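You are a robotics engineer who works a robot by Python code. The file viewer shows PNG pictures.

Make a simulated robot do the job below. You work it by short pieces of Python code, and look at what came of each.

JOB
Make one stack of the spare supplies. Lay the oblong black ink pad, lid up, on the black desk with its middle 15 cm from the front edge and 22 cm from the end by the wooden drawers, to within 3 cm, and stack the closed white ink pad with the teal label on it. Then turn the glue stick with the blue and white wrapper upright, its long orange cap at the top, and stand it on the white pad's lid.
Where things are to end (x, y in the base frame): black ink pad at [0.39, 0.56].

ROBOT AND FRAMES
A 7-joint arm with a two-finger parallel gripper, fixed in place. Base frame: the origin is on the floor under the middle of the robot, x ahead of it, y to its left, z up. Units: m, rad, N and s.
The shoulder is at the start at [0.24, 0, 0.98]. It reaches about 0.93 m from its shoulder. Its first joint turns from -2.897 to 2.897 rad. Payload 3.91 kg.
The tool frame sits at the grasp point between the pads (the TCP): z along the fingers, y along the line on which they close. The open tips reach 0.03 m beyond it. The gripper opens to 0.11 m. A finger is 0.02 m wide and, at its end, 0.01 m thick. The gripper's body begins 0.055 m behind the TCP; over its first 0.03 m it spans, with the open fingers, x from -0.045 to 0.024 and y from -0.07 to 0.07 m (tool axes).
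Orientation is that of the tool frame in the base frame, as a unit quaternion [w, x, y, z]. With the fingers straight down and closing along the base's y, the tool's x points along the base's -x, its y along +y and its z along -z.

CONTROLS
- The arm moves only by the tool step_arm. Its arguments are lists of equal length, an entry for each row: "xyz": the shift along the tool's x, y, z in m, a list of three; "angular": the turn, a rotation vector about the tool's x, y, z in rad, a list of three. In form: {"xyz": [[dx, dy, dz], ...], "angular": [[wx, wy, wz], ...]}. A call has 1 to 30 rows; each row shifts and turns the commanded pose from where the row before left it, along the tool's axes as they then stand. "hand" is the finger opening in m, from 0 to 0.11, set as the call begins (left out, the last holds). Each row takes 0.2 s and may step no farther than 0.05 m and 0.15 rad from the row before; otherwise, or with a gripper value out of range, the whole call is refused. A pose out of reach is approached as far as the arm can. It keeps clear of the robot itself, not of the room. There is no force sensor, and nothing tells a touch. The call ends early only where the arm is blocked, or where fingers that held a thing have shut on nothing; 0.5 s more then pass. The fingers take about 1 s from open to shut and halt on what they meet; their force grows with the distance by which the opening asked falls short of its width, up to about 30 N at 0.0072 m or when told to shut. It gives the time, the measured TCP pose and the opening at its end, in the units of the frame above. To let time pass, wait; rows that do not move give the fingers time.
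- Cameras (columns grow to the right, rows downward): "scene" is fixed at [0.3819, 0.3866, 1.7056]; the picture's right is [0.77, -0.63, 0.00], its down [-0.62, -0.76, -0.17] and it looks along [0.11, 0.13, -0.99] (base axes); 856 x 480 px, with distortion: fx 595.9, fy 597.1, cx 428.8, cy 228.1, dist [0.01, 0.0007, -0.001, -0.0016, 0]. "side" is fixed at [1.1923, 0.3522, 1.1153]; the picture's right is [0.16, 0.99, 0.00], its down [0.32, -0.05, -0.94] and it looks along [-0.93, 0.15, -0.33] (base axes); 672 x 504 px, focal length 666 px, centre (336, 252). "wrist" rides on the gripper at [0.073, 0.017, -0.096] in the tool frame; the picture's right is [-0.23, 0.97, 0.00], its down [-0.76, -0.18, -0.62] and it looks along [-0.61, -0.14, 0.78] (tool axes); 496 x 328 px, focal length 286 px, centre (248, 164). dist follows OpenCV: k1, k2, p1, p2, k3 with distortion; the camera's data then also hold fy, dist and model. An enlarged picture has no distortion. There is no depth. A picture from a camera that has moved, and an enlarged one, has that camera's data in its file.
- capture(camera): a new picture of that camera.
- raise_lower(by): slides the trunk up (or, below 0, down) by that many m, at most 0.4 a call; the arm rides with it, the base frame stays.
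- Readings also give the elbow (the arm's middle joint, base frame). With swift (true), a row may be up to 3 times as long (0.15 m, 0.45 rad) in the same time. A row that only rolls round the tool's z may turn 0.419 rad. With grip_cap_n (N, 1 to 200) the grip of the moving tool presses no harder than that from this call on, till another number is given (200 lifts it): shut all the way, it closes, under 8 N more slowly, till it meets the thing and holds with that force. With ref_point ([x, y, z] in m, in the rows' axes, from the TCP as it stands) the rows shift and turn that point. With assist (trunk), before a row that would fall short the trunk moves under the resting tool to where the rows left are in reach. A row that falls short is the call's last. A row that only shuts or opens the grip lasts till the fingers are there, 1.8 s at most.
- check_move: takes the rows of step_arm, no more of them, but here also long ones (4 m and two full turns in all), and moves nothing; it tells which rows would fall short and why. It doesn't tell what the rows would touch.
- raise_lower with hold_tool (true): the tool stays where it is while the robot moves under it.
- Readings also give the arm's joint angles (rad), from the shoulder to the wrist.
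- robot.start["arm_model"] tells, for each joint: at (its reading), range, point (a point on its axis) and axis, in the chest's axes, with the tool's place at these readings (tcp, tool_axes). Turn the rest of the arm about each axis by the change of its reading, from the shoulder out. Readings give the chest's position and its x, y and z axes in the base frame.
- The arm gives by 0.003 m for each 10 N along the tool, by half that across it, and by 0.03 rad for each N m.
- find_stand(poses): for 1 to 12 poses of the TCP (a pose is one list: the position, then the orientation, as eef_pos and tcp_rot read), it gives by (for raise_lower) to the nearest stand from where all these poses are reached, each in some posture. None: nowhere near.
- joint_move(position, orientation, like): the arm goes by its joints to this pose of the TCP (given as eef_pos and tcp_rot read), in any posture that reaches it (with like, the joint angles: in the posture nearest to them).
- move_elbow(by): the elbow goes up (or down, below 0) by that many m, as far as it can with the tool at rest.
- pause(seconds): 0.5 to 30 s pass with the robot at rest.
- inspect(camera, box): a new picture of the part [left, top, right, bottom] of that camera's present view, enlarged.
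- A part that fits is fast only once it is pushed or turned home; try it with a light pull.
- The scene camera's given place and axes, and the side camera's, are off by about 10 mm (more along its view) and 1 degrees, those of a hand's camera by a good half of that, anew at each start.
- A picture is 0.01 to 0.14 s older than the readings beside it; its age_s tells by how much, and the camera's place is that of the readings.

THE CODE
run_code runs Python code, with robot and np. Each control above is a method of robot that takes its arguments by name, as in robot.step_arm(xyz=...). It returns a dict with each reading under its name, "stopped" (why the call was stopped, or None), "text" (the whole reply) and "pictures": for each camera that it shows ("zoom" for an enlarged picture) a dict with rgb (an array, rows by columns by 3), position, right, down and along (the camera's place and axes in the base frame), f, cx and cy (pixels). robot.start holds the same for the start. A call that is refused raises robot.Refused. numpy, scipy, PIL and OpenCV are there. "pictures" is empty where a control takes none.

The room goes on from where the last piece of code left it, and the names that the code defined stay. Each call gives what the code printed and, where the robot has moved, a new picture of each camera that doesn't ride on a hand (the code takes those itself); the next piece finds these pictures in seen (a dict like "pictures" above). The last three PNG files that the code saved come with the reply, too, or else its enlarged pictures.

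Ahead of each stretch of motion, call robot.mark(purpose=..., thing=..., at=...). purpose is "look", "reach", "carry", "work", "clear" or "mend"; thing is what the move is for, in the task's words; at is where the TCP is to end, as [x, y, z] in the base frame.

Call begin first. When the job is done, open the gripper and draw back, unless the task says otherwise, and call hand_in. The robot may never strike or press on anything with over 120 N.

Request:
begin()

```text
The code runs in /workdir/runs/start0.
t: 0.0
eef_pos: [0.1769, 0.4479, 1.0014]
tcp_rot: [0.0, -0.001, 1.0, 0.0]
opening: 0.1099
joint angles: [-0.737, 1.93, -1.251, 1.785, -1.141, 1.784, -0.515]
elbow: [0.4646, 0.2477, 1.1144]
trunk travel left (down, up): [-0.495, 0.188]
chest position: [0.141, 0.0008, 0.9802]
chest axes: [[1.0, 0.0004, 0.0], [-0.0004, 1.0, 0.0], [0.0, 0.0, 1.0]]
at 0 s; pictures: scene, side
```

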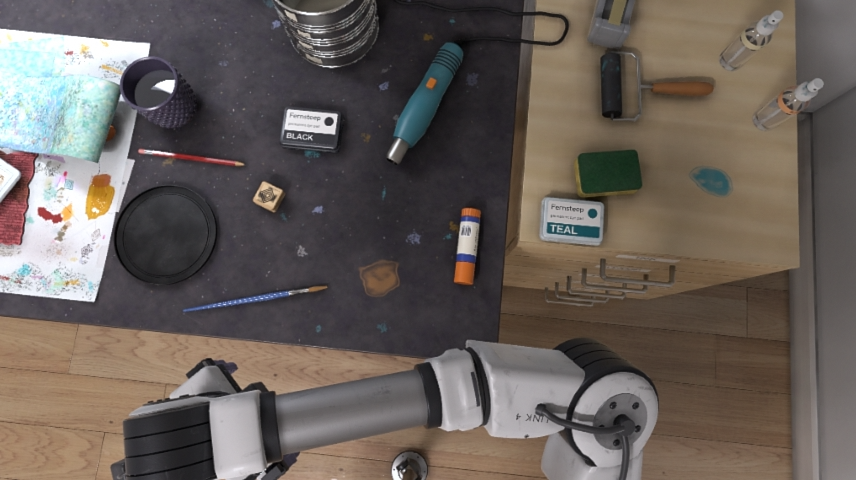

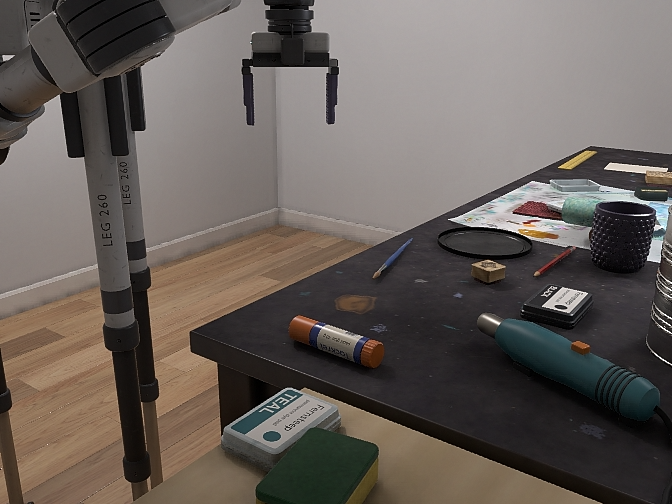

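```python
import json
from PIL import Image
s=robot.start
print(s.keys())
print(s['arm_model'])
for k,p in s['pictures'].items():
    print(k,{a:(b if a!='rgb' else b.shape) for a,b in p.items()})
def save(p,n): Image.fromarray(p['rgb']).save(n)
z1=robot.inspect(camera='scene',box=[260,85,360,175])['pictures']['zoom']
z2=robot.inspect(camera='scene',box=[420,180,630,300])['pictures']['zoom']
z3=robot.inspect(camera='side',box=[180,290,420,504])['pictures']['zoom']
print({a:(b if a!='rgb' else b.shape) for a,b in z1.items()})
save(z1,'z1.png');save(z2,'z2.png');save(z3,'z3.png')
```

```text
dict_keys(['stopped', 'text', 't', 'eef_pos', 'tcp_rot', 'opening', 'joint angles', 'elbow', 'trunk travel left (down, up)', 'chest position', 'chest axes', 'pictures', 'arm_model'])
{'at': [-0.73583, 1.93103, -1.25105, 1.78582, -1.14092, 1.78442, -0.51505], 'range': [[-2.86234, 2.86234], [-1.15192, 2.16421], [-2.56563, 2.56563], [0.03491, 2.56563], [-2.86234, 2.86234], [-2.00713, 2.00713], [-3.00197, 3.00197]], 'point': [[0.1, 0.0, 0.1], [0.1, 0.0, 0.0], [0.1749, 0.0678, 0.0381], [0.3244, 0.2483, 0.1373], [0.2448, 0.3301, 0.1761], [0.0366, 0.4478, 0.228], [0.0366, 0.4478, 0.158]], 'axis': [[0.0, 0.0, -1.0], [0.6712, -0.7413, 0.0], [0.6937, 0.6281, 0.3525], [-0.0371, -0.4576, 0.8884], [-0.8508, 0.4808, 0.2122], [-0.492, -0.8706, 0.0001], [-0.0001, 0.0, -1.0]], 'slides': [False, False, False, False, False, False, False], 'tcp': [0.0365, 0.4478, 0.023], 'tool_axes': [[-1.0, -0.0007, 0.0001], [-0.0007, 1.0, 0.0], [-0.0001, 0.0, -1.0]]}
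scene {'position': array([0.3819, 0.3866, 1.7056]), 'right': array([ 0.7735, -0.6338,  0.    ]), 'down': array([-0.6244, -0.7621, -0.171 ]), 'along': array([ 0.1084,  0.1323, -0.9853]), 'f': 595.9, 'cx': 428.8, 'cy': 228.1, 'fy': 597.1, 'dist': array([ 0.01  ,  0.0007, -0.001 , -0.0016,  0.    ]), 'model': 'radial', 'age_s': 0.115, 'rgb': (480, 856, 3)}
wrist {'position': array([0.1029, 0.465 , 1.0977]), 'right': array([ 2.262e-01,  9.741e-01, -6.000e-04]), 'down': array([ 0.7625, -0.1767,  0.6224]), 'along': array([ 0.6062, -0.1413, -0.7826]), 'f': 285.6, 'cx': 248.0, 'cy': 164.0, 'age_s': 0.119, 'rgb': (328, 496, 3)}
side {'position': array([1.1923, 0.3522, 1.1153]), 'right': array([0.1559, 0.9878, 0.    ]), 'down': array([ 0.3233, -0.051 , -0.9449]), 'along': array([-0.9333,  0.1473, -0.3274]), 'f': 666.2, 'cx': 336.0, 'cy': 252.0, 'age_s': 0.109, 'rgb': (504, 672, 3)}
{'position': array([0.3819, 0.3866, 1.7056]), 'right': array([ 0.7735, -0.6338,  0.    ]), 'down': array([-0.6244, -0.7621, -0.171 ]), 'along': array([ 0.1084,  0.1323, -0.9853]), 'f': 3183.7, 'cx': 1061.0, 'cy': 761.4, 'age_s': 0.115, 'rgb': (479, 856, 3)}
at 0 s; pictures: z1.png, z2.png, z3.png
```

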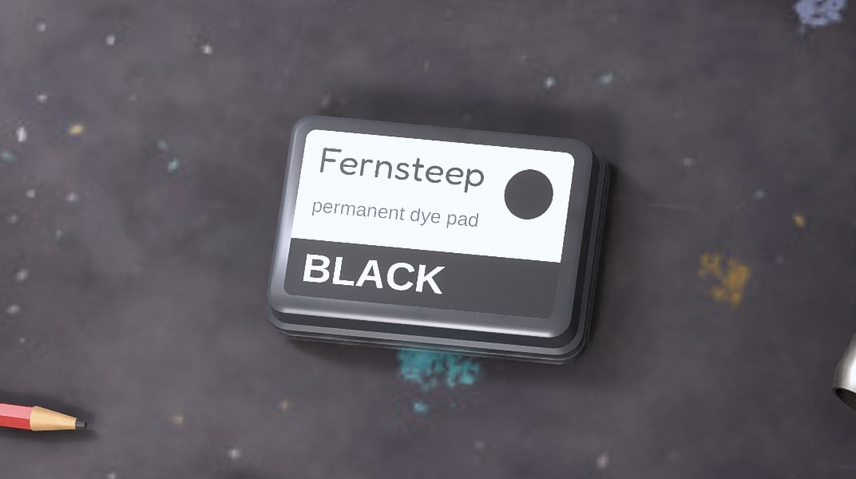

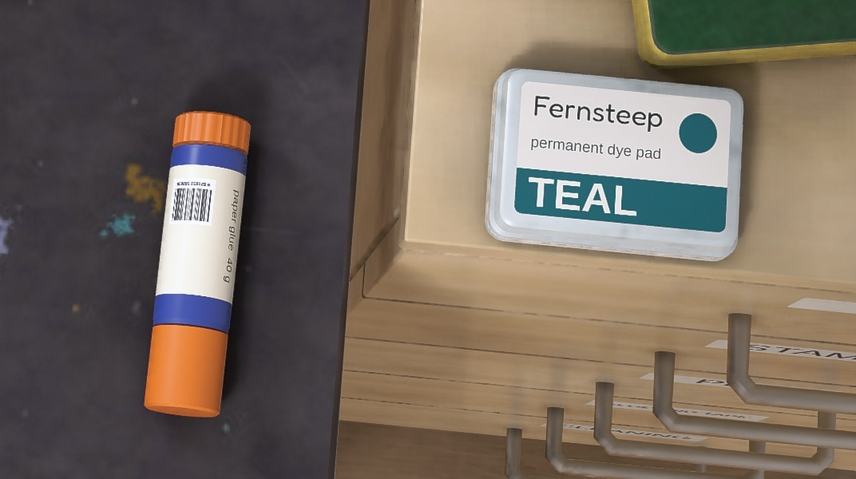

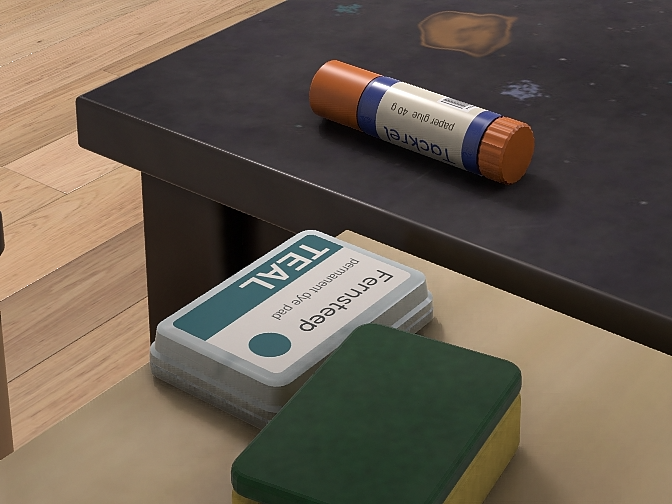

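```python
import cv2
w0=robot.capture(camera='wrist')['pictures']['wrist']
z4=robot.inspect(camera='side',box=[455,240,615,350])['pictures']['zoom']
z5=robot.inspect(camera='scene',box=[170,160,520,370])['pictures']['zoom']
Image.fromarray(w0['rgb']).resize((992,656),Image.LANCZOS).save('w0.png');save(z4,'z4.png');save(z5,'z5.png')
def ray(p,u,v):
    if 'dist' in p and p['dist'] is not None:
        K=np.array([[p['f'],0,p['cx']],[0,p.get('fy',p['f']),p['cy']],[0,0,1]])
        x,y=cv2.undistortPoints(np.array([[[u,v]]],float),K,np.array(p['dist']))[0,0]
    else:
        x=(u-p['cx'])/p['f'];y=(v-p['cy'])/p.get('fy',p['f'])
    d=p['along']+x*p['right']+y*p['down']
    return np.array(p['position']),d/np.linalg.norm(d)
def onz(p,u,v,z):
    o,d=ray(p,u,v);return o+d*(z-o[2])/d[2]
def tri(*obs):
    A=np.zeros((3,3));b=np.zeros(3);R=[]
    for p,u,v in obs:
        o,d=ray(p,u,v);M=np.eye(3)-np.outer(d,d);A+=M;b+=M@o;R.append((o,M))
    x=np.linalg.solve(A,b)
    return x,[float(np.linalg.norm(M@(x-o))) for o,M in R]
def proj(p,X):
    d=np.array(X)-p['position'];z=d@p['along']
    return np.array([p['cx']+p['f']*(d@p['right'])/z,p['cy']+p.get('fy',p['f'])*(d@p['down'])/z])
np.set_printoptions(precision=4,suppress=True)
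print('teal dot',tri((z2,698,133),(z3,270,345)))
print('desk corner',tri((s['pictures']['scene'],497,365),(z3,77,97)))
```

```text
teal dot (array([0.7002, 0.3694, 0.7779]), [0.004675929349280233, 0.004675929349280182])
desk corner (array([0.4316, 0.2853, 0.7558]), [0.005364606553104271, 0.005364606553104317])
at 0 s; pictures: w0.png, z4.png, z5.png
```

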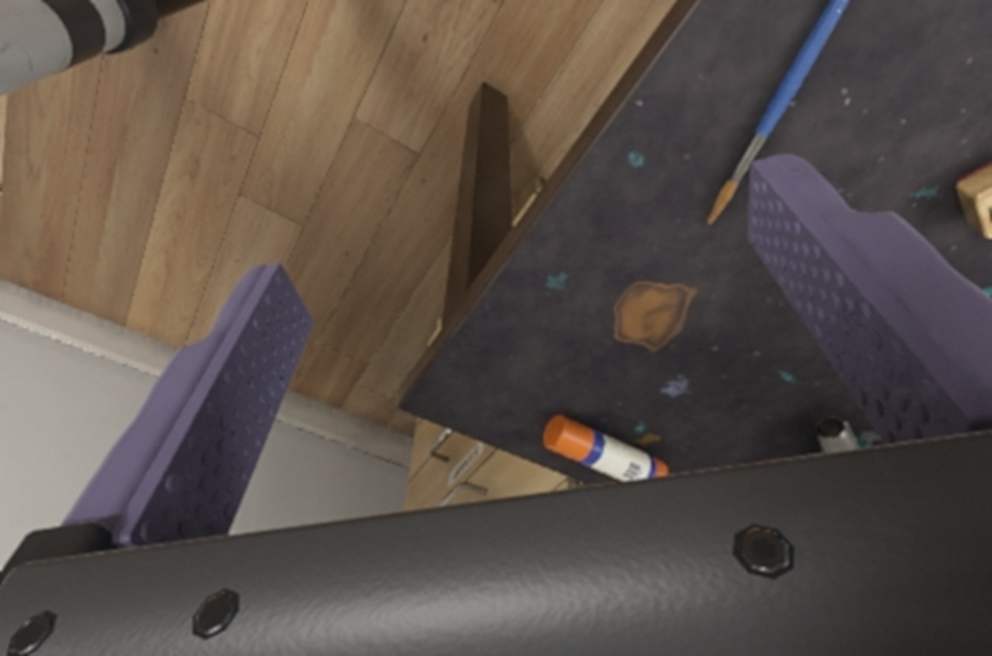

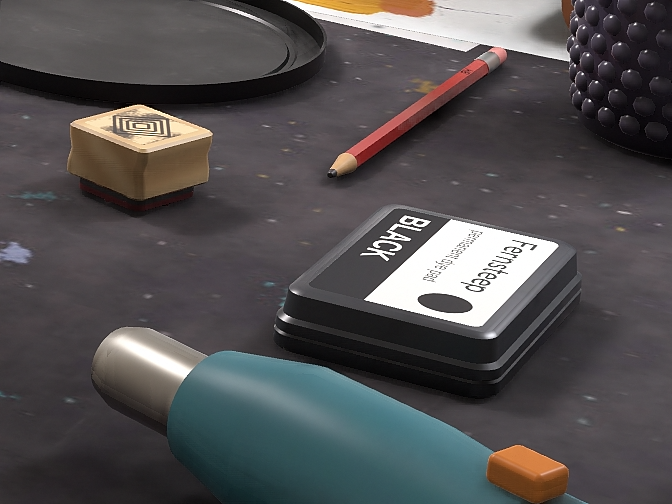

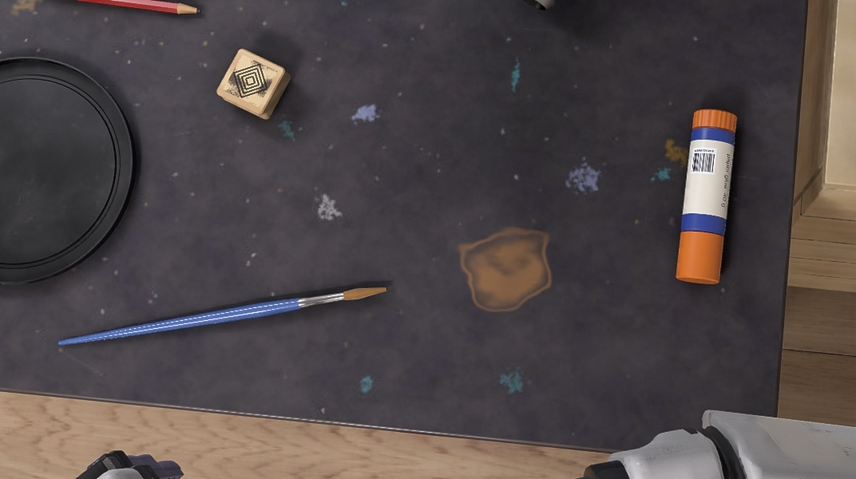

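```python
z6=robot.inspect(camera='side',box=[300,220,500,370])['pictures']['zoom']
z7=robot.inspect(camera='side',box=[210,20,370,140])['pictures']['zoom']
z8=robot.inspect(camera='wrist',box=[190,40,496,250])['pictures']['zoom']
save(z6,'z6.png');save(z7,'z7.png');save(z8,'z8.png')
print({a:(b if a!='rgb' else b.shape) for a,b in z8.items()})
Image.fromarray(z8['rgb']).resize((z8['rgb'].shape[1]*2,z8['rgb'].shape[0]*2),Image.LANCZOS).save('z8.png')
```

```text
{'position': array([0.1029, 0.465 , 1.0977]), 'right': array([ 0.2262,  0.9741, -0.0006]), 'down': array([ 0.7625, -0.1767,  0.6224]), 'along': array([ 0.6062, -0.1413, -0.7826]), 'f': 446.0, 'cx': 108.6, 'cy': 193.7, 'age_s': 0.119, 'rgb': (328, 496, 3)}
at 0 s; pictures: z6.png, z7.png, z8.png
```

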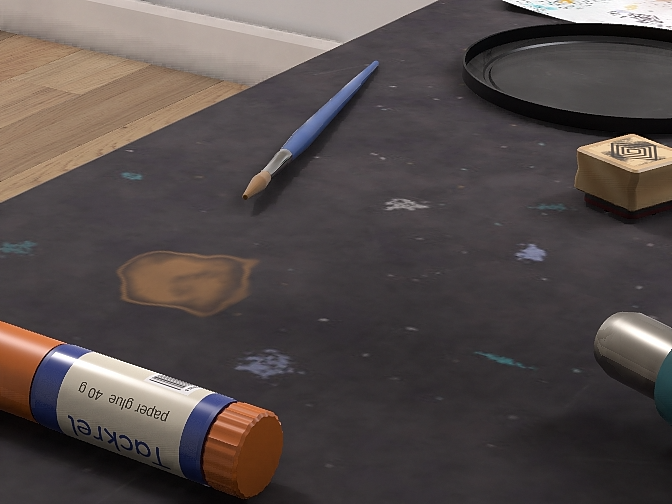

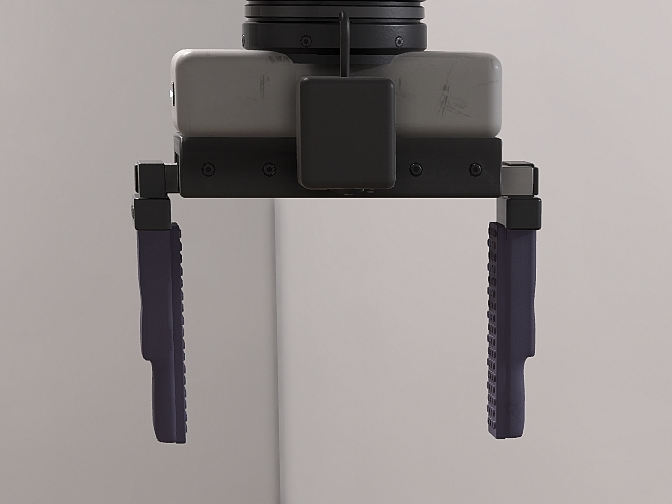

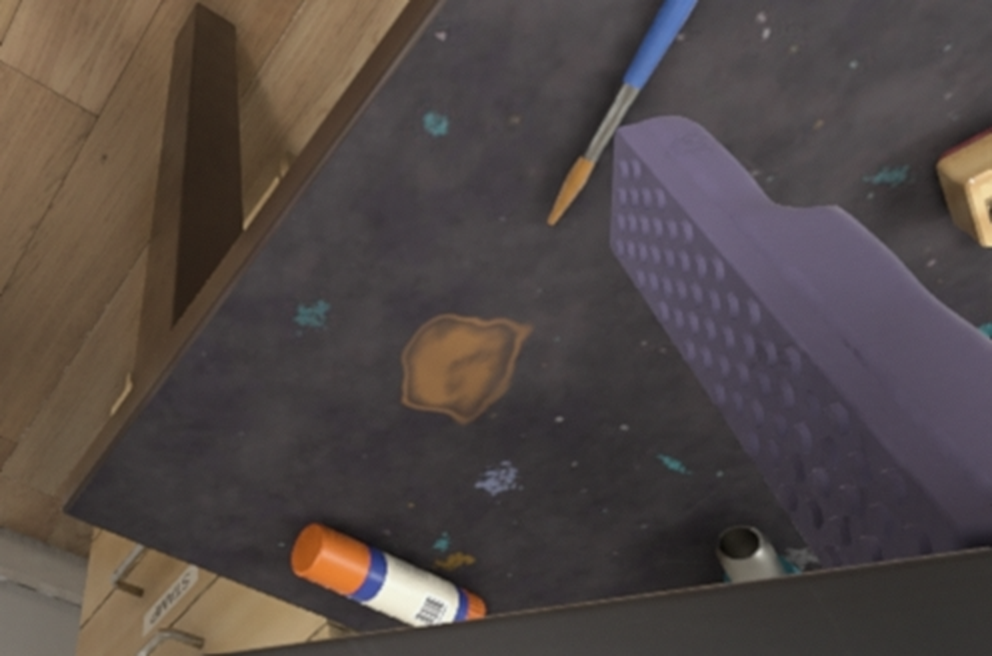

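```python
from scipy.spatial.transform import Rotation as Rot
from scipy.optimize import least_squares
def Rq(q): return Rot.from_quat([q[1],q[2],q[3],q[0]]).as_matrix()
def tag(p,cam):
    p['cam']=cam; return p
sc0=tag(s['pictures']['scene'],'scene'); sd0=tag(s['pictures']['side'],'side')
for p in (z1,z2,z5): tag(p,'scene')
for p in (z3,z4,z6,z7): tag(p,'side')
for p in (w0,z8): tag(p,'wrist')
CORR={c:np.zeros(6) for c in ('scene','side','wrist')}
def cp(p,C=None):
    C=C or CORR
    c=C[p['cam']]
    M=np.array([p['right'],p['down'],p['along']]).T
    U,_,Vt=np.linalg.svd(M);M=U@Vt
    M2=M@Rot.from_rotvec(c[3:]).as_matrix()
    q=dict(p);q['position']=p['position']+M@c[:3];q['right'],q['down'],q['along']=M2.T
    return q
H=lambda u,v:(u/2-.25,v/2-.25)
PTS={
'A':(1,[(z5,366,383),(z6,131,176),(z8,*H(435,124))]),
'B':(1,[(z5,512,381),(z6,17,247),(z8,*H(313,314))]),
'lav':(1,[(z5,583,177),(z6,266,363),(z8,*H(498,479))]),
'streak':(1,[(z5,516,74),(z6,499,360),(z8,*H(673,464))]),
'stain':(1,[(z5,459,246),(z6,258,261),(z8,*H(531,326))]),
'white':(1,[(z5,328,207),(z6,404,204)]),
'lav2':(1,[(z5,365,113),(z6,532,253)]),
'teal3':(1,[(z5,287,129),(z6,549,207),(z8,*H(889,176))]),
'corner':(1,[(z3,77,97),(z8,*H(66,511))]),
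'btip':(0,[(z5,387,290),(z6,245,197),(z8,*H(551,224))]),
'bend':(0,[(z5,59,343),(z6,377,62)]),
'tdot':(0,[(z2,698,133),(z3,270,345)]),
'bdot':(0,[(z1,528,194),(z4,445,302)]),
'ptip':(0,[(z1,86,425),(z4,330,175)]),
'stamp':(0,[(z5,250,80),(z4,141,125)]),
}
P0=np.array(s['eef_pos']);R0=Rq(s['tcp_rot'])
for nm,l in (('L-',[-.01,-.055,.03]),('L+',[.01,-.055,.03]),('R-',[-.01,.055,.03]),('R+',[.01,.055,.03])):
    X=P0+R0@np.array(l); print(nm,proj(z7,X),proj(w0,X)*2)
KNOWN=[(P0+R0@np.array([-.008,-.055,.03]),z7,186,443,.002),(P0+R0@np.array([-.008,.055,.03]),z7,494,438,.002)]
def bundle():
    names=list(PTS)
    X0=[tri(*PTS[n][1])[0] for n in names]
    x0=np.concatenate([np.zeros(18),[0.755],np.ravel(X0)])
    def res(x):
        C={'scene':x[:6],'side':x[6:12],'wrist':x[12:18]};h=x[18];X=x[19:].reshape(-1,3)
        r=[]
        for c,k in (('scene',1),('side',1),('wrist',.55)):
            r+=list(C[c]/(k*np.array([.006,.006,.01,.011,.011,.011])))
        cache={}
        def g(p):
            if id(p) not in cache: cache[id(p)]=cp(p,C)
            return cache[id(p)]
        for n,Xi in zip(names,X):
            d,obs=PTS[n]
            if d: r.append((Xi[2]-h)/.0003)
            for p,u,v in obs:
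                q=g(p);dist=np.linalg.norm(Xi-q['position'])
                r+=list((proj(q,Xi)-[u,v])/q['f']*dist/.0007)
        for Xk,p,u,v,sg in KNOWN:
            q=g(p);dist=np.linalg.norm(Xk-q['position'])
            r+=list((proj(q,Xk)-[u,v])/q['f']*dist/sg)
        return np.array(r)
    o=least_squares(res,x0,x_scale=.01)
    cov=np.linalg.inv(o.jac.T@o.jac);sd=np.sqrt(np.diag(cov))
    x=o.x
    CORR.update({'scene':x[:6],'side':x[6:12],'wrist':x[12:18]})
    print('cost',o.cost,len(o.fun)-len(x),'h',x[18],sd[18]);print(CORR)
    for i,n in enumerate(names): print(n,x[19+3*i:22+3*i],sd[19+3*i:22+3*i])
    return x[18]
hd=bundle()
```

```text
L- [200.396  435.0101] [313.5485 321.7933]
L+ [197.7238 427.0692] [280.976  262.4141]
R- [507.3281 428.0196] [717.5708 243.5361]
R+ [499.1187 420.3327] [718.1661 169.9444]
cost 12.060034625875192 41 h 0.7577247530656801 0.002385422886231955
{'scene': array([ 0.0011, -0.002 ,  0.01  ,  0.0089, -0.0071, -0.0021]), 'side': array([ 0.0012,  0.0011, -0.0027,  0.0048,  0.0051, -0.0057]), 'wrist': array([-0.0023, -0.0014,  0.0024, -0.0063, -0.0077, -0.0032])}
A [0.2563 0.5113 0.7577] [0.0036 0.0016 0.0024]
B [0.334  0.45   0.7578] [0.0035 0.0015 0.0024]
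lav [0.4595 0.5283 0.7578] [0.0037 0.0019 0.0024]
streak [0.4686 0.6161 0.7577] [0.0038 0.0023 0.0024]
stain [0.3629 0.5461 0.7578] [0.0036 0.0018 0.0024]
white [0.3086 0.6246 0.7578] [0.0037 0.0022 0.0024]
lav2 [0.3694 0.662  0.7577] [0.0037 0.0024 0.0024]
teal3 [0.3196 0.6876 0.7577] [0.0037 0.0025 0.0024]
corner [0.4329 0.2966 0.7576] [0.0038 0.002  0.0024]
btip [0.3066 0.5527 0.7646] [0.0036 0.0018 0.0024]
bend [0.1095 0.6663 0.7588] [0.0044 0.0025 0.0027]
tdot [0.7003 0.3786 0.7785] [0.0046 0.0024 0.0027]
bdot [0.4717 0.7612 0.7775] [0.0039 0.0031 0.0026]
ptip [0.3236 0.7946 0.7608] [0.0039 0.0033 0.0026]
stamp [0.3222 0.7232 0.7829] [0.0037 0.0028 0.0024]
at 0 s; pictures: none, as the robot has not moved
```

```python
za=tag(robot.inspect(camera='wrist',box=[95,110,195,176])['pictures']['zoom'],'wrist')
zb=tag(robot.inspect(camera='wrist',box=[340,66,440,132])['pictures']['zoom'],'wrist')
Image.fromarray(np.hstack([za['rgb'],zb['rgb']])).save('za.png')
zc=tag(robot.inspect(camera='scene',box=[510,170,660,254])['pictures']['zoom'],'scene')
zd=tag(robot.inspect(camera='side',box=[205,370,365,490])['pictures']['zoom'],'side')
save(zc,'zc.png');save(zd,'zd.png')
```

```text
at 0 s; pictures: za.png, zc.png, zd.png
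```

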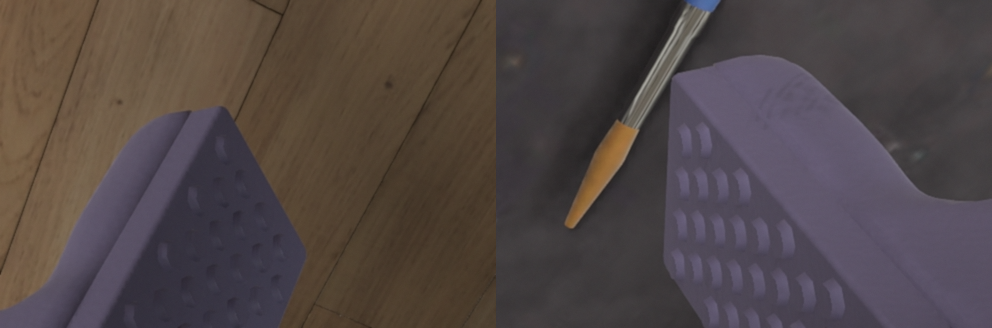

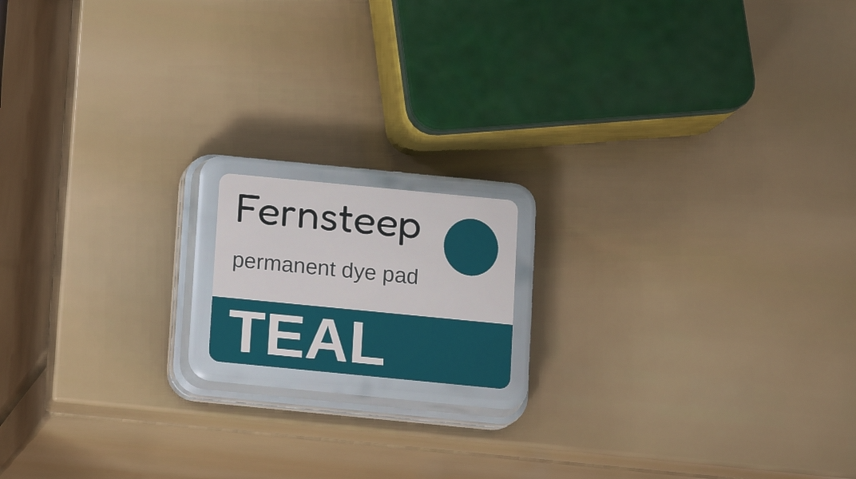

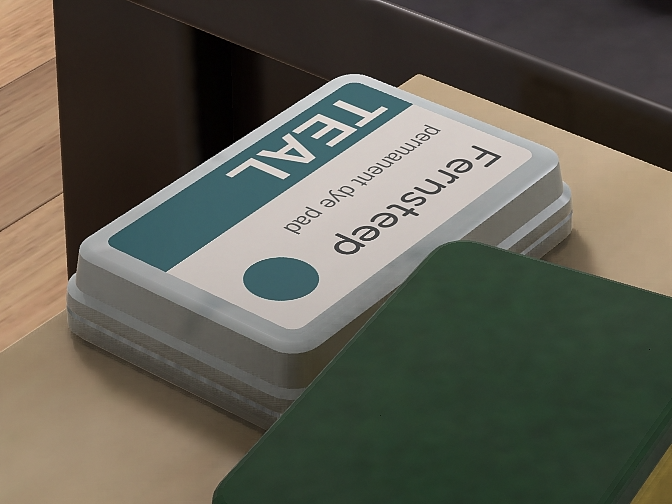

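```python
PTS.update({'tL':(0,[(zc,212,296),(zd,412,105)]),'tR':(0,[(zc,513,324),(zd,167,272)]),'tdot':(0,[(zc,471,247),(zd,281,279)]),
'cab':(0,[(zc,50,412),(zd,416,74)]),'bL':(0,[(z1,290,238),(z4,451,219)]),'bR':(0,[(z1,561,262),(z4,364,299)])})
T=lambda l:P0+R0@np.array(l)
KW=[(T([.01,-.056,.03]),za,226,107,.0012),(T([-.01,-.056,.03]),za,307,254,.0012),(T([.01,.056,.03]),zb,672-496,75,.0012),(T([-.01,.056,.03]),zb,664-496,262,.0012)]
KNOWN+=KW
hd=bundle()
for X,p,u,v,_ in KNOWN: print(proj(cp(p),X),u,v)
```

```text
cost 16.81978917709433 54 h 0.758237005304866 0.002054254278819499
{'scene': array([ 0.0016, -0.0014,  0.0148,  0.0097, -0.0067, -0.0029]), 'side': array([ 0.0004,  0.002 ,  0.0009,  0.0055,  0.0055, -0.0048]), 'wrist': array([-0.0023, -0.0013,  0.0059, -0.0086, -0.0067, -0.0019])}
A [0.2582 0.5106 0.7582] [0.0015 0.001  0.0021]
B [0.3355 0.4497 0.7583] [0.0018 0.0011 0.0021]
lav [0.4603 0.5276 0.7583] [0.0026 0.0014 0.0021]
streak [0.4694 0.6148 0.7582] [0.0027 0.0017 0.0021]
stain [0.3642 0.5452 0.7583] [0.002  0.0013 0.0021]
white [0.3102 0.6233 0.7583] [0.002  0.0016 0.0021]
lav2 [0.3706 0.6605 0.7582] [0.0022 0.0018 0.0021]
teal3 [0.3212 0.6858 0.7582] [0.002  0.0019 0.0021]
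corner [0.4336 0.2972 0.7581] [0.0026 0.0017 0.0021]
btip [0.3083 0.5517 0.7651] [0.0018 0.0012 0.0021]
bend [0.1123 0.6646 0.7594] [0.0019 0.0019 0.0023]
tdot [0.6999 0.3787 0.7789] [0.0041 0.0021 0.0024]
bdot [0.4722 0.7593 0.7776] [0.0029 0.0025 0.0023]
ptip [0.325  0.7925 0.761 ] [0.0023 0.0026 0.0023]
stamp [0.3236 0.7214 0.7832] [0.0021 0.0021 0.0022]
tL [0.6361 0.413  0.7786] [0.0036 0.0018 0.0023]
tR [0.6943 0.3556 0.7792] [0.004  0.0021 0.0024]
cab [0.5856 0.4184 0.7569] [0.0033 0.0017 0.0023]
bL [0.4082 0.7939 0.7771] [0.0026 0.0026 0.0023]
bR [0.4669 0.7359 0.7778] [0.0028 0.0023 0.0022]
[185.8918 442.0792] 186 443
[492.4562 437.0281] 494 438
[228.6053 100.3377] 226 107
[312.8016 252.3619] 307 254
[171.8     74.7492] 176 75
[163.5506 267.0112] 168 262
at 0 s; pictures: none, as the robot has not moved
```

```python
O=lambda p,u,v,z:onz(cp(p),u,v,z)
# desk frame: e along front edge (toward the drawers), n inward
f1=O(z5,0,390,hd);f2=O(z5,600,451,hd);e1=O(z5,778,410,hd);e2=O(z5,806,5,hd)
e=(f2-f1)/np.linalg.norm(f2-f1);n=(e2-e1)/np.linalg.norm(e2-e1)
print('e',e,np.degrees(np.arctan2(e[1],e[0])),'n',n,np.degrees(np.arctan2(n[1],n[0])))
cor=np.array([.4336,.2972,hd]);print('target by edges',cor-.22*e+.15*n)
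def loc(X,c,a):
    d=X-c;return np.array([d[0]*np.cos(a)+d[1]*np.sin(a),-d[0]*np.sin(a)+d[1]*np.cos(a),X[2]])
aB=np.arctan2(.7359-.7939,.4669-.4082);aT=np.arctan2(.3556-.413,.6943-.6361);print(np.degrees([aB,aT]))
cB=np.mean([O(z1,u,v,.7775) for u,v in [(306,128),(576,153),(554,319),(283,294)]],0)
cT=np.mean([O(zc,u,v,.779) for u,v in [(220,173),(519,199),(509,389),(208,361)]],0)
print(cB,cT)
for nm,u,v,z in [('left',279,210,.7765),('right',600,260,.76),('rear',440,126,.7765),('front',420,350,.759)]: print('B',nm,loc(O(z1,u,v,z),cB,aB))
for nm,u,v,z in [('left',172,290,.759),('right',532,300,.778),('rear',360,167,.778),('front',340,416,.759)]: print('T',nm,loc(O(zc,u,v,z),cT,aT))
for nm,u,v,z in [('sponge bot',410,151,.758),('sponge bot2',700,136,.758),('sponge top',430,135,.79),('sp l',385,125,.758),('cab front',340,440,.757),('cab left',65,200,.757)]: print('T',nm,loc(O(zc,u,v,z),cT,aT))
ze=tag(robot.inspect(camera='scene',box=[400,200,540,292])['pictures']['zoom'],'scene')
zf=tag(robot.inspect(camera='side',box=[280,300,395,385])['pictures']['zoom'],'side')
save(ze,'ze.png');save(zf,'zf.png')
```

```text
e [ 0.71   -0.7042  0.    ] -44.76264767920094 n [0.6987 0.7154 0.    ] 45.67553926704868
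target by edges [0.3822 0.5594 0.7582]
[-44.6563 -44.6035]
[0.4436 0.7706 0.7775] [0.6711 0.3903 0.779 ]
B left [-0.0462  0.0001  0.7765]
B right [ 0.0493 -0.0008  0.76  ]
B rear [-0.0012  0.0313  0.7765]
B front [-0.0022 -0.0343  0.759 ]
T left [-0.0487 -0.0035  0.759 ]
T right [ 0.0462 -0.001   0.778 ]
T rear [-0.0025  0.0318  0.778 ]
T front [-0.0001 -0.0346  0.759 ]
T sponge bot [0.0156 0.0429 0.758 ]
T sponge bot2 [0.0966 0.0549 0.758 ]
T sponge top [0.0133 0.0395 0.79  ]
T sp l [0.0082 0.0497 0.758 ]
T cab front [ 0.0007 -0.041   0.757 ]
T cab left [-0.0799  0.0198  0.757 ]
at 0 s; pictures: ze.png, zf.png
```

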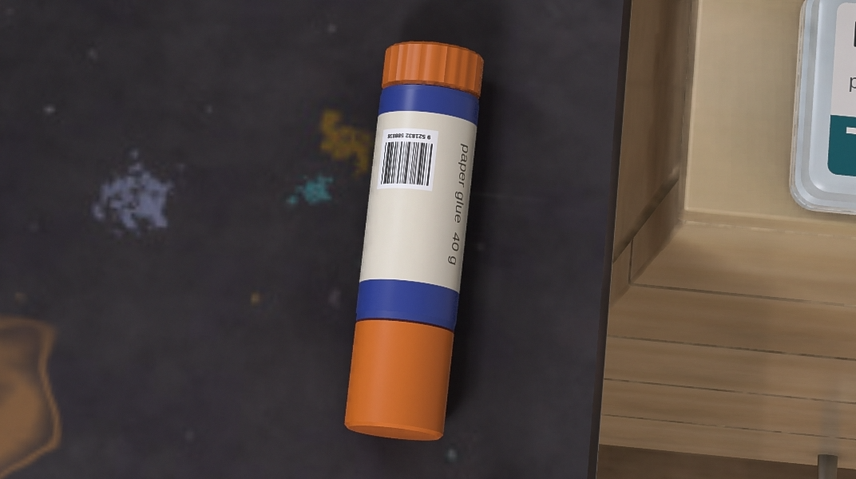

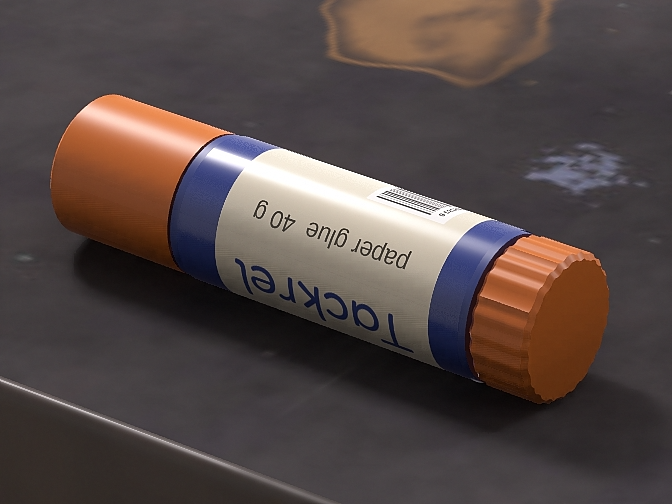

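```python
r=.015
gl=[O(ze,u,v,hd+r) for u,v in [(386,50),(484,60),(345,422),(444,432)]]
gb=(gl[0]+gl[1])/2;gc=(gl[2]+gl[3])/2
print('base',gb,'cap',gc,'len',np.linalg.norm(gb-gc),'dia',np.linalg.norm(gl[0]-gl[1]),np.linalg.norm(gl[2]-gl[3]),np.degrees(np.arctan2(*(gb-gc)[[1,0]])))
print(proj(cp(zf),gb),proj(cp(zf),gc))
print('can front',loc(O(sc0,332,68,hd),cB,aB),'cup',loc(O(sc0,198,108,hd),cB,aB),'gun tip',loc(O(sc0,388,158,hd+.02),cB,aB))
print('can top', [ (z,loc(O(sc0,318,15,z),cB,aB)) for z in (.88,.92,.96)])
from scipy.spatial.transform import Slerp
from scipy.interpolate import CubicSpline,PchipInterpolator
def Rdown(yaw_y):  # fingers down, tool y at this heading
    y=np.array([np.cos(yaw_y),np.sin(yaw_y),0]);z=np.array([0,0,-1.]);return np.array([np.cross(y,z),y,z]).T
def qR(R):
    x,y,z,w=Rot.from_matrix(R).as_quat();return [w,x,y,z]
def rows(p,R,poses):
    xyz=[];ang=[]
    for p2,R2 in poses:
        xyz.append((R.T@(np.array(p2)-p)).tolist());ang.append(Rot.from_matrix(R.T@R2).as_rotvec().tolist());p,R=np.array(p2),R2
    return dict(xyz=xyz,angular=ang)
RB=Rdown(aB+np.pi/2)
tgt=np.array([.387,.56,hd])
ng=(gb-gc)/np.linalg.norm(gb-gc);eg=np.cross(ng,[0,0,1.])
zt=(ng-np.array([0,0,1.]))/np.sqrt(2);RG=np.array([np.cross(eg,zt),eg,zt]).T
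gm=(gb+gc)/2
Rup=Rot.from_rotvec(np.cross(-ng,[0,0,1.])*np.pi/2).as_matrix()
up=lambda p,z:np.array([p[0],p[1],z])
for psi in (0,-60,-90,-120,-180):
    RF=Rot.from_euler('z',psi,degrees=True).as_matrix()@Rup@RG
    poses=[(up(cB,.86),RB),(up(cB,.792),RB),(up(tgt,.85),RB),(up(tgt,.792),RB),(up(cT,.87),RB),(up(cT,.792),RB),(up(tgt,.85),RB),(gm-.08*zt,RG),(gm-.023*zt,RG),(up(gm,.88),RG),(up(tgt,.9),RF),(up(tgt,.87),RF)]
    c=robot.check_move(**rows(P0,R0,poses));print(psi,RF[:,2],c['text'])
```

```text
base [0.5572 0.5023 0.7732] cap [0.476  0.4236 0.7732] len 0.11308226802427619 dia 0.02969108864333606 0.029347022518418402 44.09358683652068
[564.7991 326.5437] [ 98.6973 167.6393]
can front [0.0177 0.1123 0.7582] cup [-0.1934  0.0211  0.7582] gun tip [ 0.1299 -0.0397  0.7782]
can top [(0.88, array([0.0142, 0.1377, 0.88  ])), (0.92, array([0.0247, 0.1155, 0.92  ])), (0.96, array([0.0352, 0.0933, 0.96  ]))]
0 [-0.5078 -0.492  -0.7071] would fall short: row 1, 2, 3, 11 (row 1: the arm is stretched; short by 0.097 m and 0.175 rad; another posture of the arm reaches the last pose; with assist the robot looks for a place from which the rows are in reach)
-60 [-0.68    0.1938 -0.7071] would fall short: row 1, 2, 3 (row 1: the arm is stretched; short by 0.097 m and 0.175 rad; another posture of the arm reaches the last pose; with assist the robot looks for a place from which the rows are in reach)
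-90 [-0.492   0.5078 -0.7071] would fall short: row 1, 2, 3 (row 1: the arm is stretched; short by 0.097 m and 0.175 rad; another posture of the arm reaches the last pose; with assist the robot looks for a place from which the rows are in reach)
-120 [-0.1722  0.6858 -0.7071] would fall short: row 1, 2, 3 (row 1: the arm is stretched; short by 0.097 m and 0.175 rad; another posture of the arm reaches the last pose; with assist the robot looks for a place from which the rows are in reach)
-180 [ 0.5078  0.492  -0.7071] would fall short: row 1, 2, 3, 11, 12 (row 1: the arm is stretched; short by 0.097 m and 0.175 rad; another posture of the arm reaches the last pose; with assist the robot looks for a place from which the rows are in reach)
at 0 s; pictures: scene, side
```

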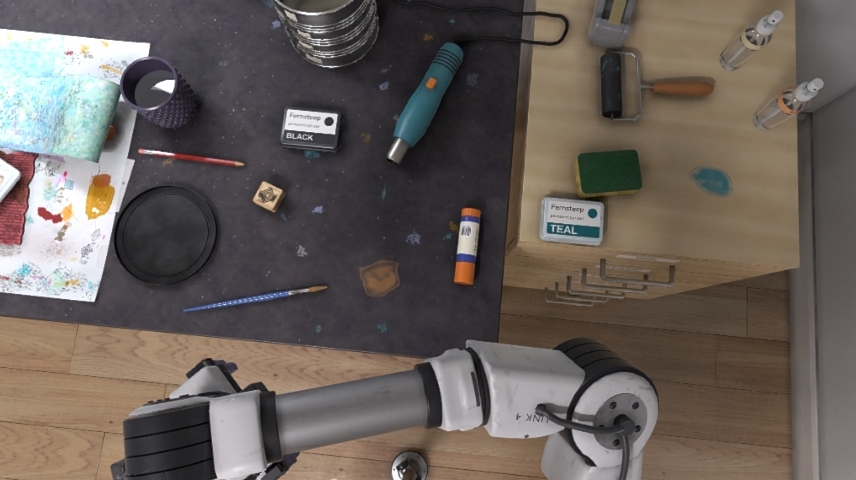

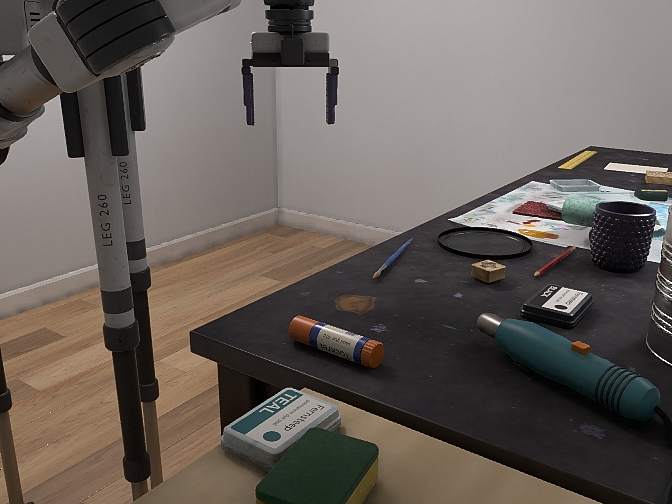

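```python
def Rlean(a,t):  # tool y at heading a, fingers leaning t deg toward heading a+90
    y=np.array([np.cos(a),np.sin(a),0]);nn=np.array([-np.sin(a),np.cos(a),0]);t=np.radians(t)
    z=nn*np.sin(t)-np.array([0,0,np.cos(t)]);return np.array([np.cross(y,z),y,z]).T
AM=s['arm_model'];ch=np.array(s['chest position'])
def fk(q,ch=ch):
    Tm=np.eye(4);pts=[]
    for i in range(7):
        a=np.array(AM['axis'][i]);a=a/np.linalg.norm(a);p=np.array(AM['point'][i])
        pts.append(Tm[:3,:3]@p+Tm[:3,3]+ch)
        Ri=Rot.from_rotvec(a*(q[i]-AM['at'][i])).as_matrix();Ti=np.eye(4);Ti[:3,:3]=Ri;Ti[:3,3]=p-Ri@p;Tm=Tm@Ti
    return Tm[:3,:3]@np.array(AM['tcp'])+Tm[:3,3]+ch,Tm[:3,:3]@np.array(AM['tool_axes']).T,np.array(pts)
for q4 in (.035,.2,.4,.6,.8):
    q=np.array(AM['at']);q[3]=q4;pp=fk(q)[2];print(q4,np.linalg.norm(pp[5]-pp[1]))
for t in (25,30,35,40,45):
    R=Rlean(aB,t);g=up(cB,hd+.011)-.024*R[:,2]
    low=g+R@np.array([-.01,0,.03])
    print(t,g,'tip clearance',low[2]-hd,'wrist dist',np.linalg.norm(g-.205*R[:,2]-[.241,0,.98]))
    poses=[(g-.07*R[:,2],R),(g,R),(g+[-.01,-.01,.04],R),(g+up(tgt-cB,.04),R),(g+up(tgt-cB,0),R)]
    print(robot.check_move(**rows(P0,R0,poses))['text'])
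```

```text
0.035 0.7211649625051717
0.2 0.7234827060376663
0.4 0.719695110530475
0.6 0.7087165593793555
0.8 0.6906567466384262
25 [0.4364 0.7634 0.791 ] tip clearance 0.0013359706603730537 wrist dist 0.714558268946617
every row is in reach
30 [0.4351 0.7621 0.79  ] tip clearance 0.0008038475772933484 wrist dist 0.7000061259283735
every row is in reach
35 [0.4339 0.7608 0.7889] tip clearance 0.0003493233707556609 wrist dist 0.686486235913003
every row is in reach
40 [0.4327 0.7596 0.7876] tip clearance -2.414275557927059e-05 wrist dist 0.6741665294846529
every row is in reach
45 [0.4316 0.7585 0.7862] tip clearance -0.00031370849898471054 wrist dist 0.6632100902650749
every row is in reach
at 0 s; pictures: scene, side
```

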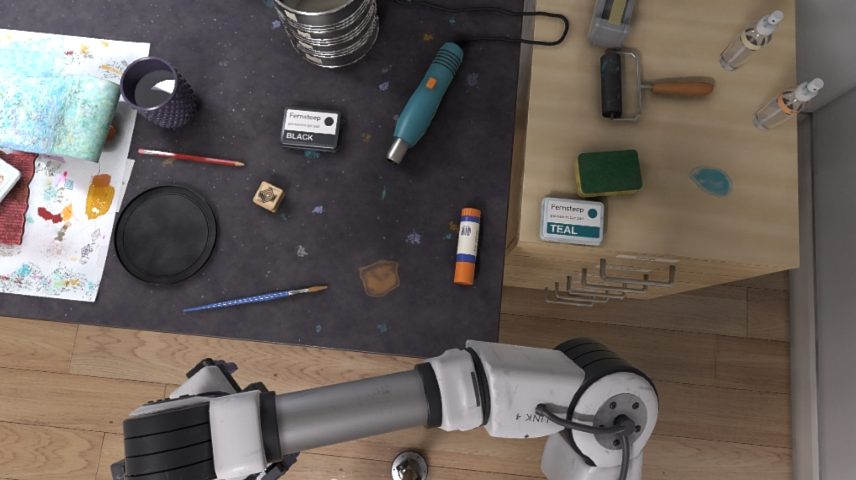

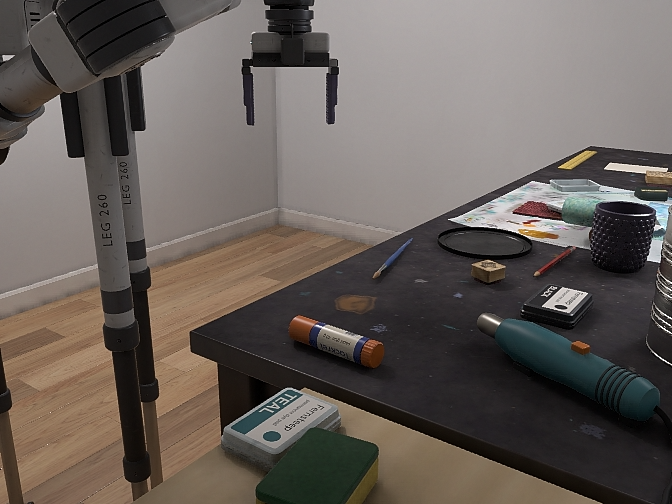

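```python
cur={'p':P0.copy(),'R':R0.copy()}
def ease(N,a=.25):
    t=np.linspace(0,1,2001);v=np.minimum(1,np.minimum(t,1-t)/a)+.08;sx=np.cumsum(v);sx=(sx-sx[0])/(sx[-1]-sx[0])
    return np.interp(np.arange(1,N+1)/N,t,sx)
def plan(ctrl,R2,step=.04,astep=.135,rspan=(0,1)):
    # Bezier from the current pose through control points
    from math import comb
    P=np.array([cur['p']]+[np.array(c,float) for c in ctrl]);m=len(P)-1
    u=np.linspace(0,1,801);B=sum(comb(m,i)*((1-u)**(m-i)*u**i)[:,None]*P[i] for i in range(m+1))
    L=np.r_[0,np.cumsum(np.linalg.norm(np.diff(B,axis=0),axis=1))]
    rv=Rot.from_matrix(cur['R'].T@R2).as_rotvec();th=np.linalg.norm(rv)
    w=np.clip((L/max(L[-1],1e-9)-rspan[0])/(rspan[1]-rspan[0]),0,1)
    if rspan!=(0,1): w=w*w*(3-2*w)
    C=np.r_[0,np.cumsum(np.maximum(np.diff(L)/step,np.diff(w)*th/astep))]
    N=max(2,int(np.ceil(C[-1]*1.31)))
    out=[]
    for f in ease(N):
        uu=np.interp(f*C[-1],C,u)
        out.append((np.array([np.interp(uu,u,B[:,k]) for k in range(3)]),cur['R']@Rot.from_rotvec(rv*np.interp(uu,u,w)).as_matrix()))
    return out
def report(r):
    global last
    last=r;p=np.array(r['eef_pos']);R=Rq(r['tcp_rot'])
    print('t',r['t'],'stopped',r['stopped'],'pos',p,'err',p-cur['p'],'rot err',Rot.from_matrix(cur['R'].T@R).as_rotvec(),'open',r['opening'])
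    print(' q',r['joint angles'],'elbow',r['elbow'],'chest',r['chest position'],list(r['pictures']))
def run(poses,**kw):
    rw=rows(cur['p'],cur['R'],poses)
    c=robot.check_move(**rw)
    if 'every row is in reach' not in c['text']:
        print('NOT RUN',c['text']);return None
    r=robot.step_arm(**rw,**kw);cur['p'],cur['R']=poses[-1][0].copy(),poses[-1][1].copy();report(r);return r
def grip(h,**kw):
    r=robot.step_arm(xyz=[[0,0,0]],angular=[[0,0,0]],hand=h,**kw);report(r);return r
def wpic(name=None):
    p=tag(robot.capture(camera='wrist')['pictures']['wrist'],'wrist')
    if name: Image.fromarray(p['rgb']).resize((992,656),Image.LANCZOS).save(name)
    return p
def zoom(cam,box,name=None):
    p=tag(robot.inspect(camera=cam,box=[int(b) for b in box])['pictures']['zoom'],cam)
    if name:
        im=Image.fromarray(p['rgb'])
        if cam=='wrist': im=im.resize((992,656),Image.LANCZOS)
        im.save(name)
    return p
def padgrasp(c,a,zs,t=30,cl=.003):
    R=Rlean(a,t);nn=np.array([-np.sin(a),np.cos(a),0])
    return up(c,zs+cl)-.004*nn-R@np.array([-.01,0,.03]),R
gB,RB=padgrasp(cB,aB,hd)
pre=gB-.05*RB[:,2]
ps=plan([pre-.10*RB[:,2],pre],RB);print(len(ps),gB,pre)
robot.mark(purpose='reach',thing='black ink pad',at=gB.tolist())
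r=run(ps,hand=.11)
w1=wpic('w1.png')
```

```text
24 [0.4363 0.7633 0.7922] [0.4187 0.7455 0.8355]
t 5.2 stopped None pos [0.4181 0.7435 0.8381] err [-0.0006 -0.002   0.0026] rot err [ 0.0016 -0.0054  0.0043] open 0.1099
 q [-0.979, 1.716, -1.759, 0.883, -1.803, 1.274, 1.134] elbow [0.4088, 0.3161, 1.0233] chest [0.1411, 0.0008, 0.9802] []
at 5 s; pictures: scene, side, w1.png
```

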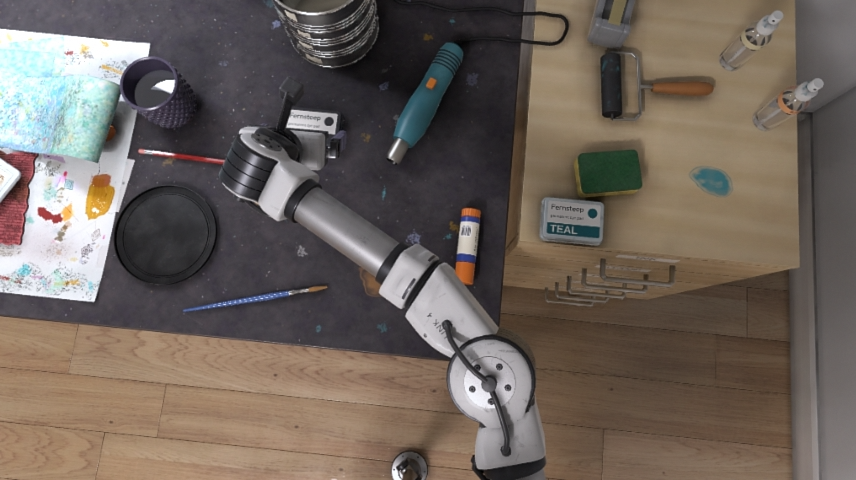

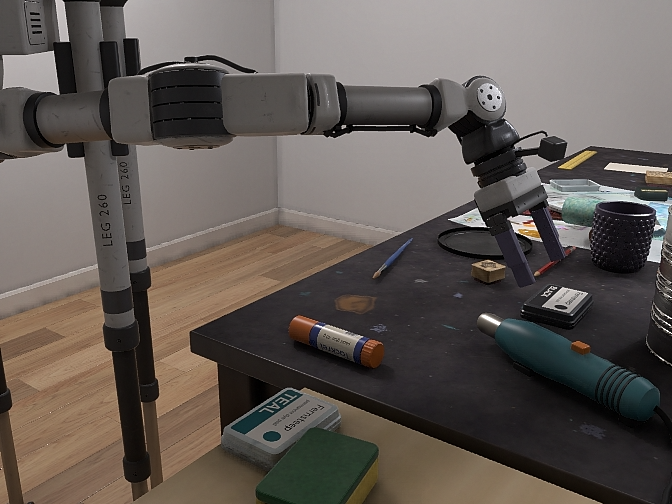

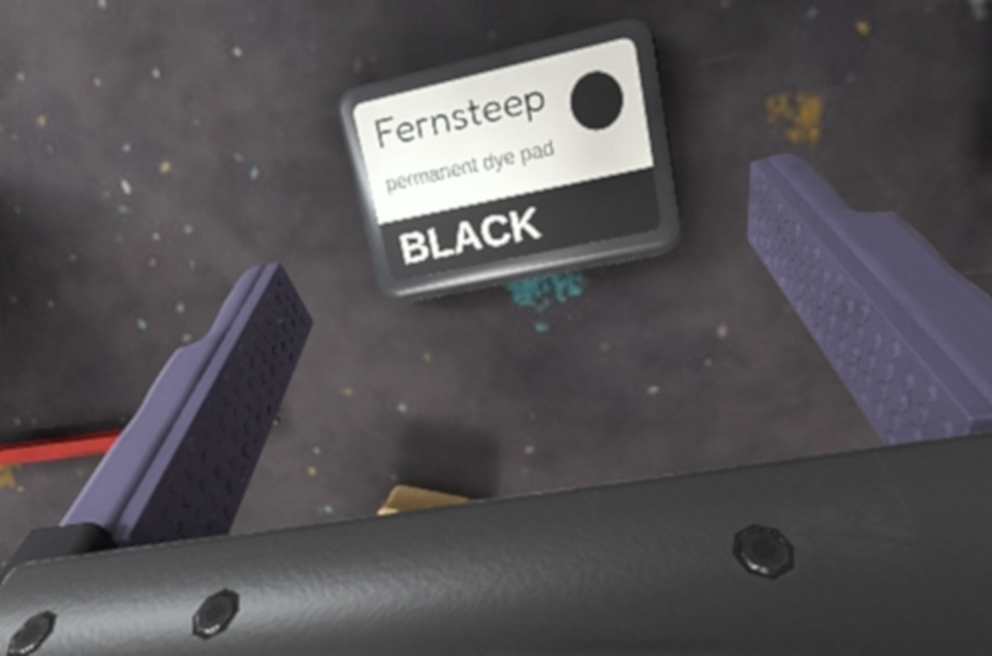

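```python
for nme,uv in (('bdot',(596,100)),('bL',(378,224)),('bR',(653,166))):
    X=tri(*[(cp(p),u,v) for p,u,v in PTS[nme][1]])[0];print(nme,proj(cp(w1),X)*2+.5,uv)
    PTS[nme][1].append((w1,*H(*uv)))
PTS['s1']=(1,[(z1,421,407),(w1,*H(542,327))])
PTS['s2']=(1,[(z1,799,220),(w1,*H(862,27))])
PTS['s3']=(1,[(z1,76,129),(w1,*H(165,167))])
PTS['s4']=(1,[(z1,206,49),(w1,*H(237,51))])
PTS['s5']=(1,[(z1,603,461),(w1,*H(722,331))])
PTS['s6']=(1,[(z1,235,454),(w1,*H(403,408))])
hd=bundle()
cB2=np.mean([O(z1,u,v,hd+.0195) for u,v in [(306,128),(576,153),(554,319),(283,294)]],0);print(cB,cB2)
zg=zoom('side',[480,210,610,330],'zg.png')
P1=np.array(last['eef_pos']);R1=Rq(last['tcp_rot'])
print('cam in tool',R1.T@(w1['position']-P1),R0.T@(w0['position']-P0))
for l in ([-.01,-.056,.03],[.01,-.056,.03],[-.01,.056,.03],[.01,.056,.03]): print(l,proj(cp(zg),P1+R1@np.array(l)))
```

```text
bdot [596.5569 103.355 ] (596, 100)
bL [380.7368 225.6732] (378, 224)
bR [653.5008 166.5657] (653, 166)
cost 18.174362932293757 72 h 0.7587296692893352 0.0011213931814600879
{'scene': array([ 0.0025,  0.0005,  0.0142,  0.0124, -0.0077, -0.0029]), 'side': array([ 0.0006,  0.0013,  0.0006,  0.0051,  0.0059, -0.0062]), 'wrist': array([-0.0025, -0.0015,  0.0061, -0.0105, -0.0047, -0.0026])}
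A [0.2585 0.511  0.7587] [0.0007 0.0007 0.0011]
B [0.3358 0.4502 0.7588] [0.0008 0.0007 0.0011]
lav [0.4606 0.5281 0.7588] [0.0008 0.0006 0.0012]
streak [0.4697 0.6154 0.7588] [0.0008 0.0006 0.0012]
stain [0.3645 0.5457 0.7588] [0.0007 0.0006 0.0011]
white [0.3105 0.6238 0.7588] [0.0008 0.0007 0.0012]
lav2 [0.3708 0.6611 0.7587] [0.0008 0.0007 0.0012]
teal3 [0.3214 0.6862 0.7587] [0.0006 0.0007 0.0011]
corner [0.4344 0.2978 0.7586] [0.0015 0.001  0.0011]
btip [0.3085 0.5521 0.7656] [0.0007 0.0006 0.0012]
bend [0.1125 0.6651 0.7599] [0.0013 0.0011 0.0016]
tdot [0.7002 0.3791 0.7794] [0.0016 0.0012 0.0018]
bdot [0.4725 0.7598 0.7785] [0.0007 0.0007 0.0015]
ptip [0.3252 0.7931 0.7618] [0.0009 0.0009 0.0015]
stamp [0.3238 0.7219 0.7838] [0.0008 0.0008 0.0014]
tL [0.6364 0.4134 0.7791] [0.0014 0.001  0.0016]
tR [0.6946 0.3561 0.7796] [0.0016 0.0012 0.0018]
cab [0.586  0.4189 0.7573] [0.0012 0.001  0.0016]
bL [0.4083 0.7945 0.778 ] [0.0007 0.0008 0.0015]
bR [0.4669 0.7363 0.7786] [0.0006 0.0006 0.0014]
s1 [0.4075 0.7341 0.7587] [0.0006 0.0007 0.0012]
s2 [0.5339 0.7083 0.7587] [0.0007 0.0007 0.0011]
s3 [0.3786 0.8737 0.7587] [0.0008 0.001  0.0012]
s4 [0.4257 0.8694 0.7587] [0.0008 0.001  0.0012]
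s5 [0.4401 0.6854 0.7587] [0.0006 0.0006 0.0012]
s6 [0.3548 0.758  0.7587] [0.0007 0.0007 0.0012]
[0.4436 0.7706 0.7775] [0.4438 0.7713 0.7782]
cam in tool [ 0.0721  0.0157 -0.0941] [ 0.074   0.0172 -0.0963]
[-0.01, -0.056, 0.03] [361.6795 213.7997]
[0.01, -0.056, 0.03] [418.0021 195.8646]
[-0.01, 0.056, 0.03] [236.2699 315.5617]
[0.01, 0.056, 0.03] [296.5451 297.3276]
at 5 s; pictures: zg.png
```

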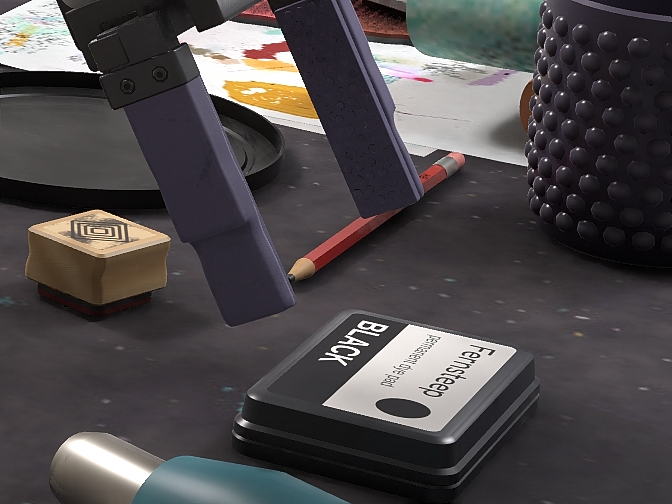

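```python
def now():
    r=robot.capture(camera='wrist')
    if 'eef_pos' in r: report(r)
    else: print(r['text'])
    return r
now()
cB=cB2;aB=np.arctan2(.7363-.7945,.4669-.4083)
gB,RB=padgrasp(cB,aB,hd)
robot.mark(purpose='reach',thing='black ink pad',at=gB.tolist())
r=run(plan([gB],RB,step=.015))
now()
w2=wpic('w2.png');zh=zoom('side',[490,235,620,345],'zh.png')
```

```text
taken
t 6.6 stopped None pos [0.437  0.7613 0.7944] err [ 0.0004 -0.0026  0.0017] rot err [ 0.0035 -0.0051 -0.0005] open 0.1099
 q [-1.045, 1.635, -1.777, 0.705, -1.815, 1.199, 1.047] elbow [0.3898, 0.3285, 0.997] chest [0.141, 0.0007, 0.9802] []
taken
at 7 s; pictures: scene, side, w2.png, zh.png
```

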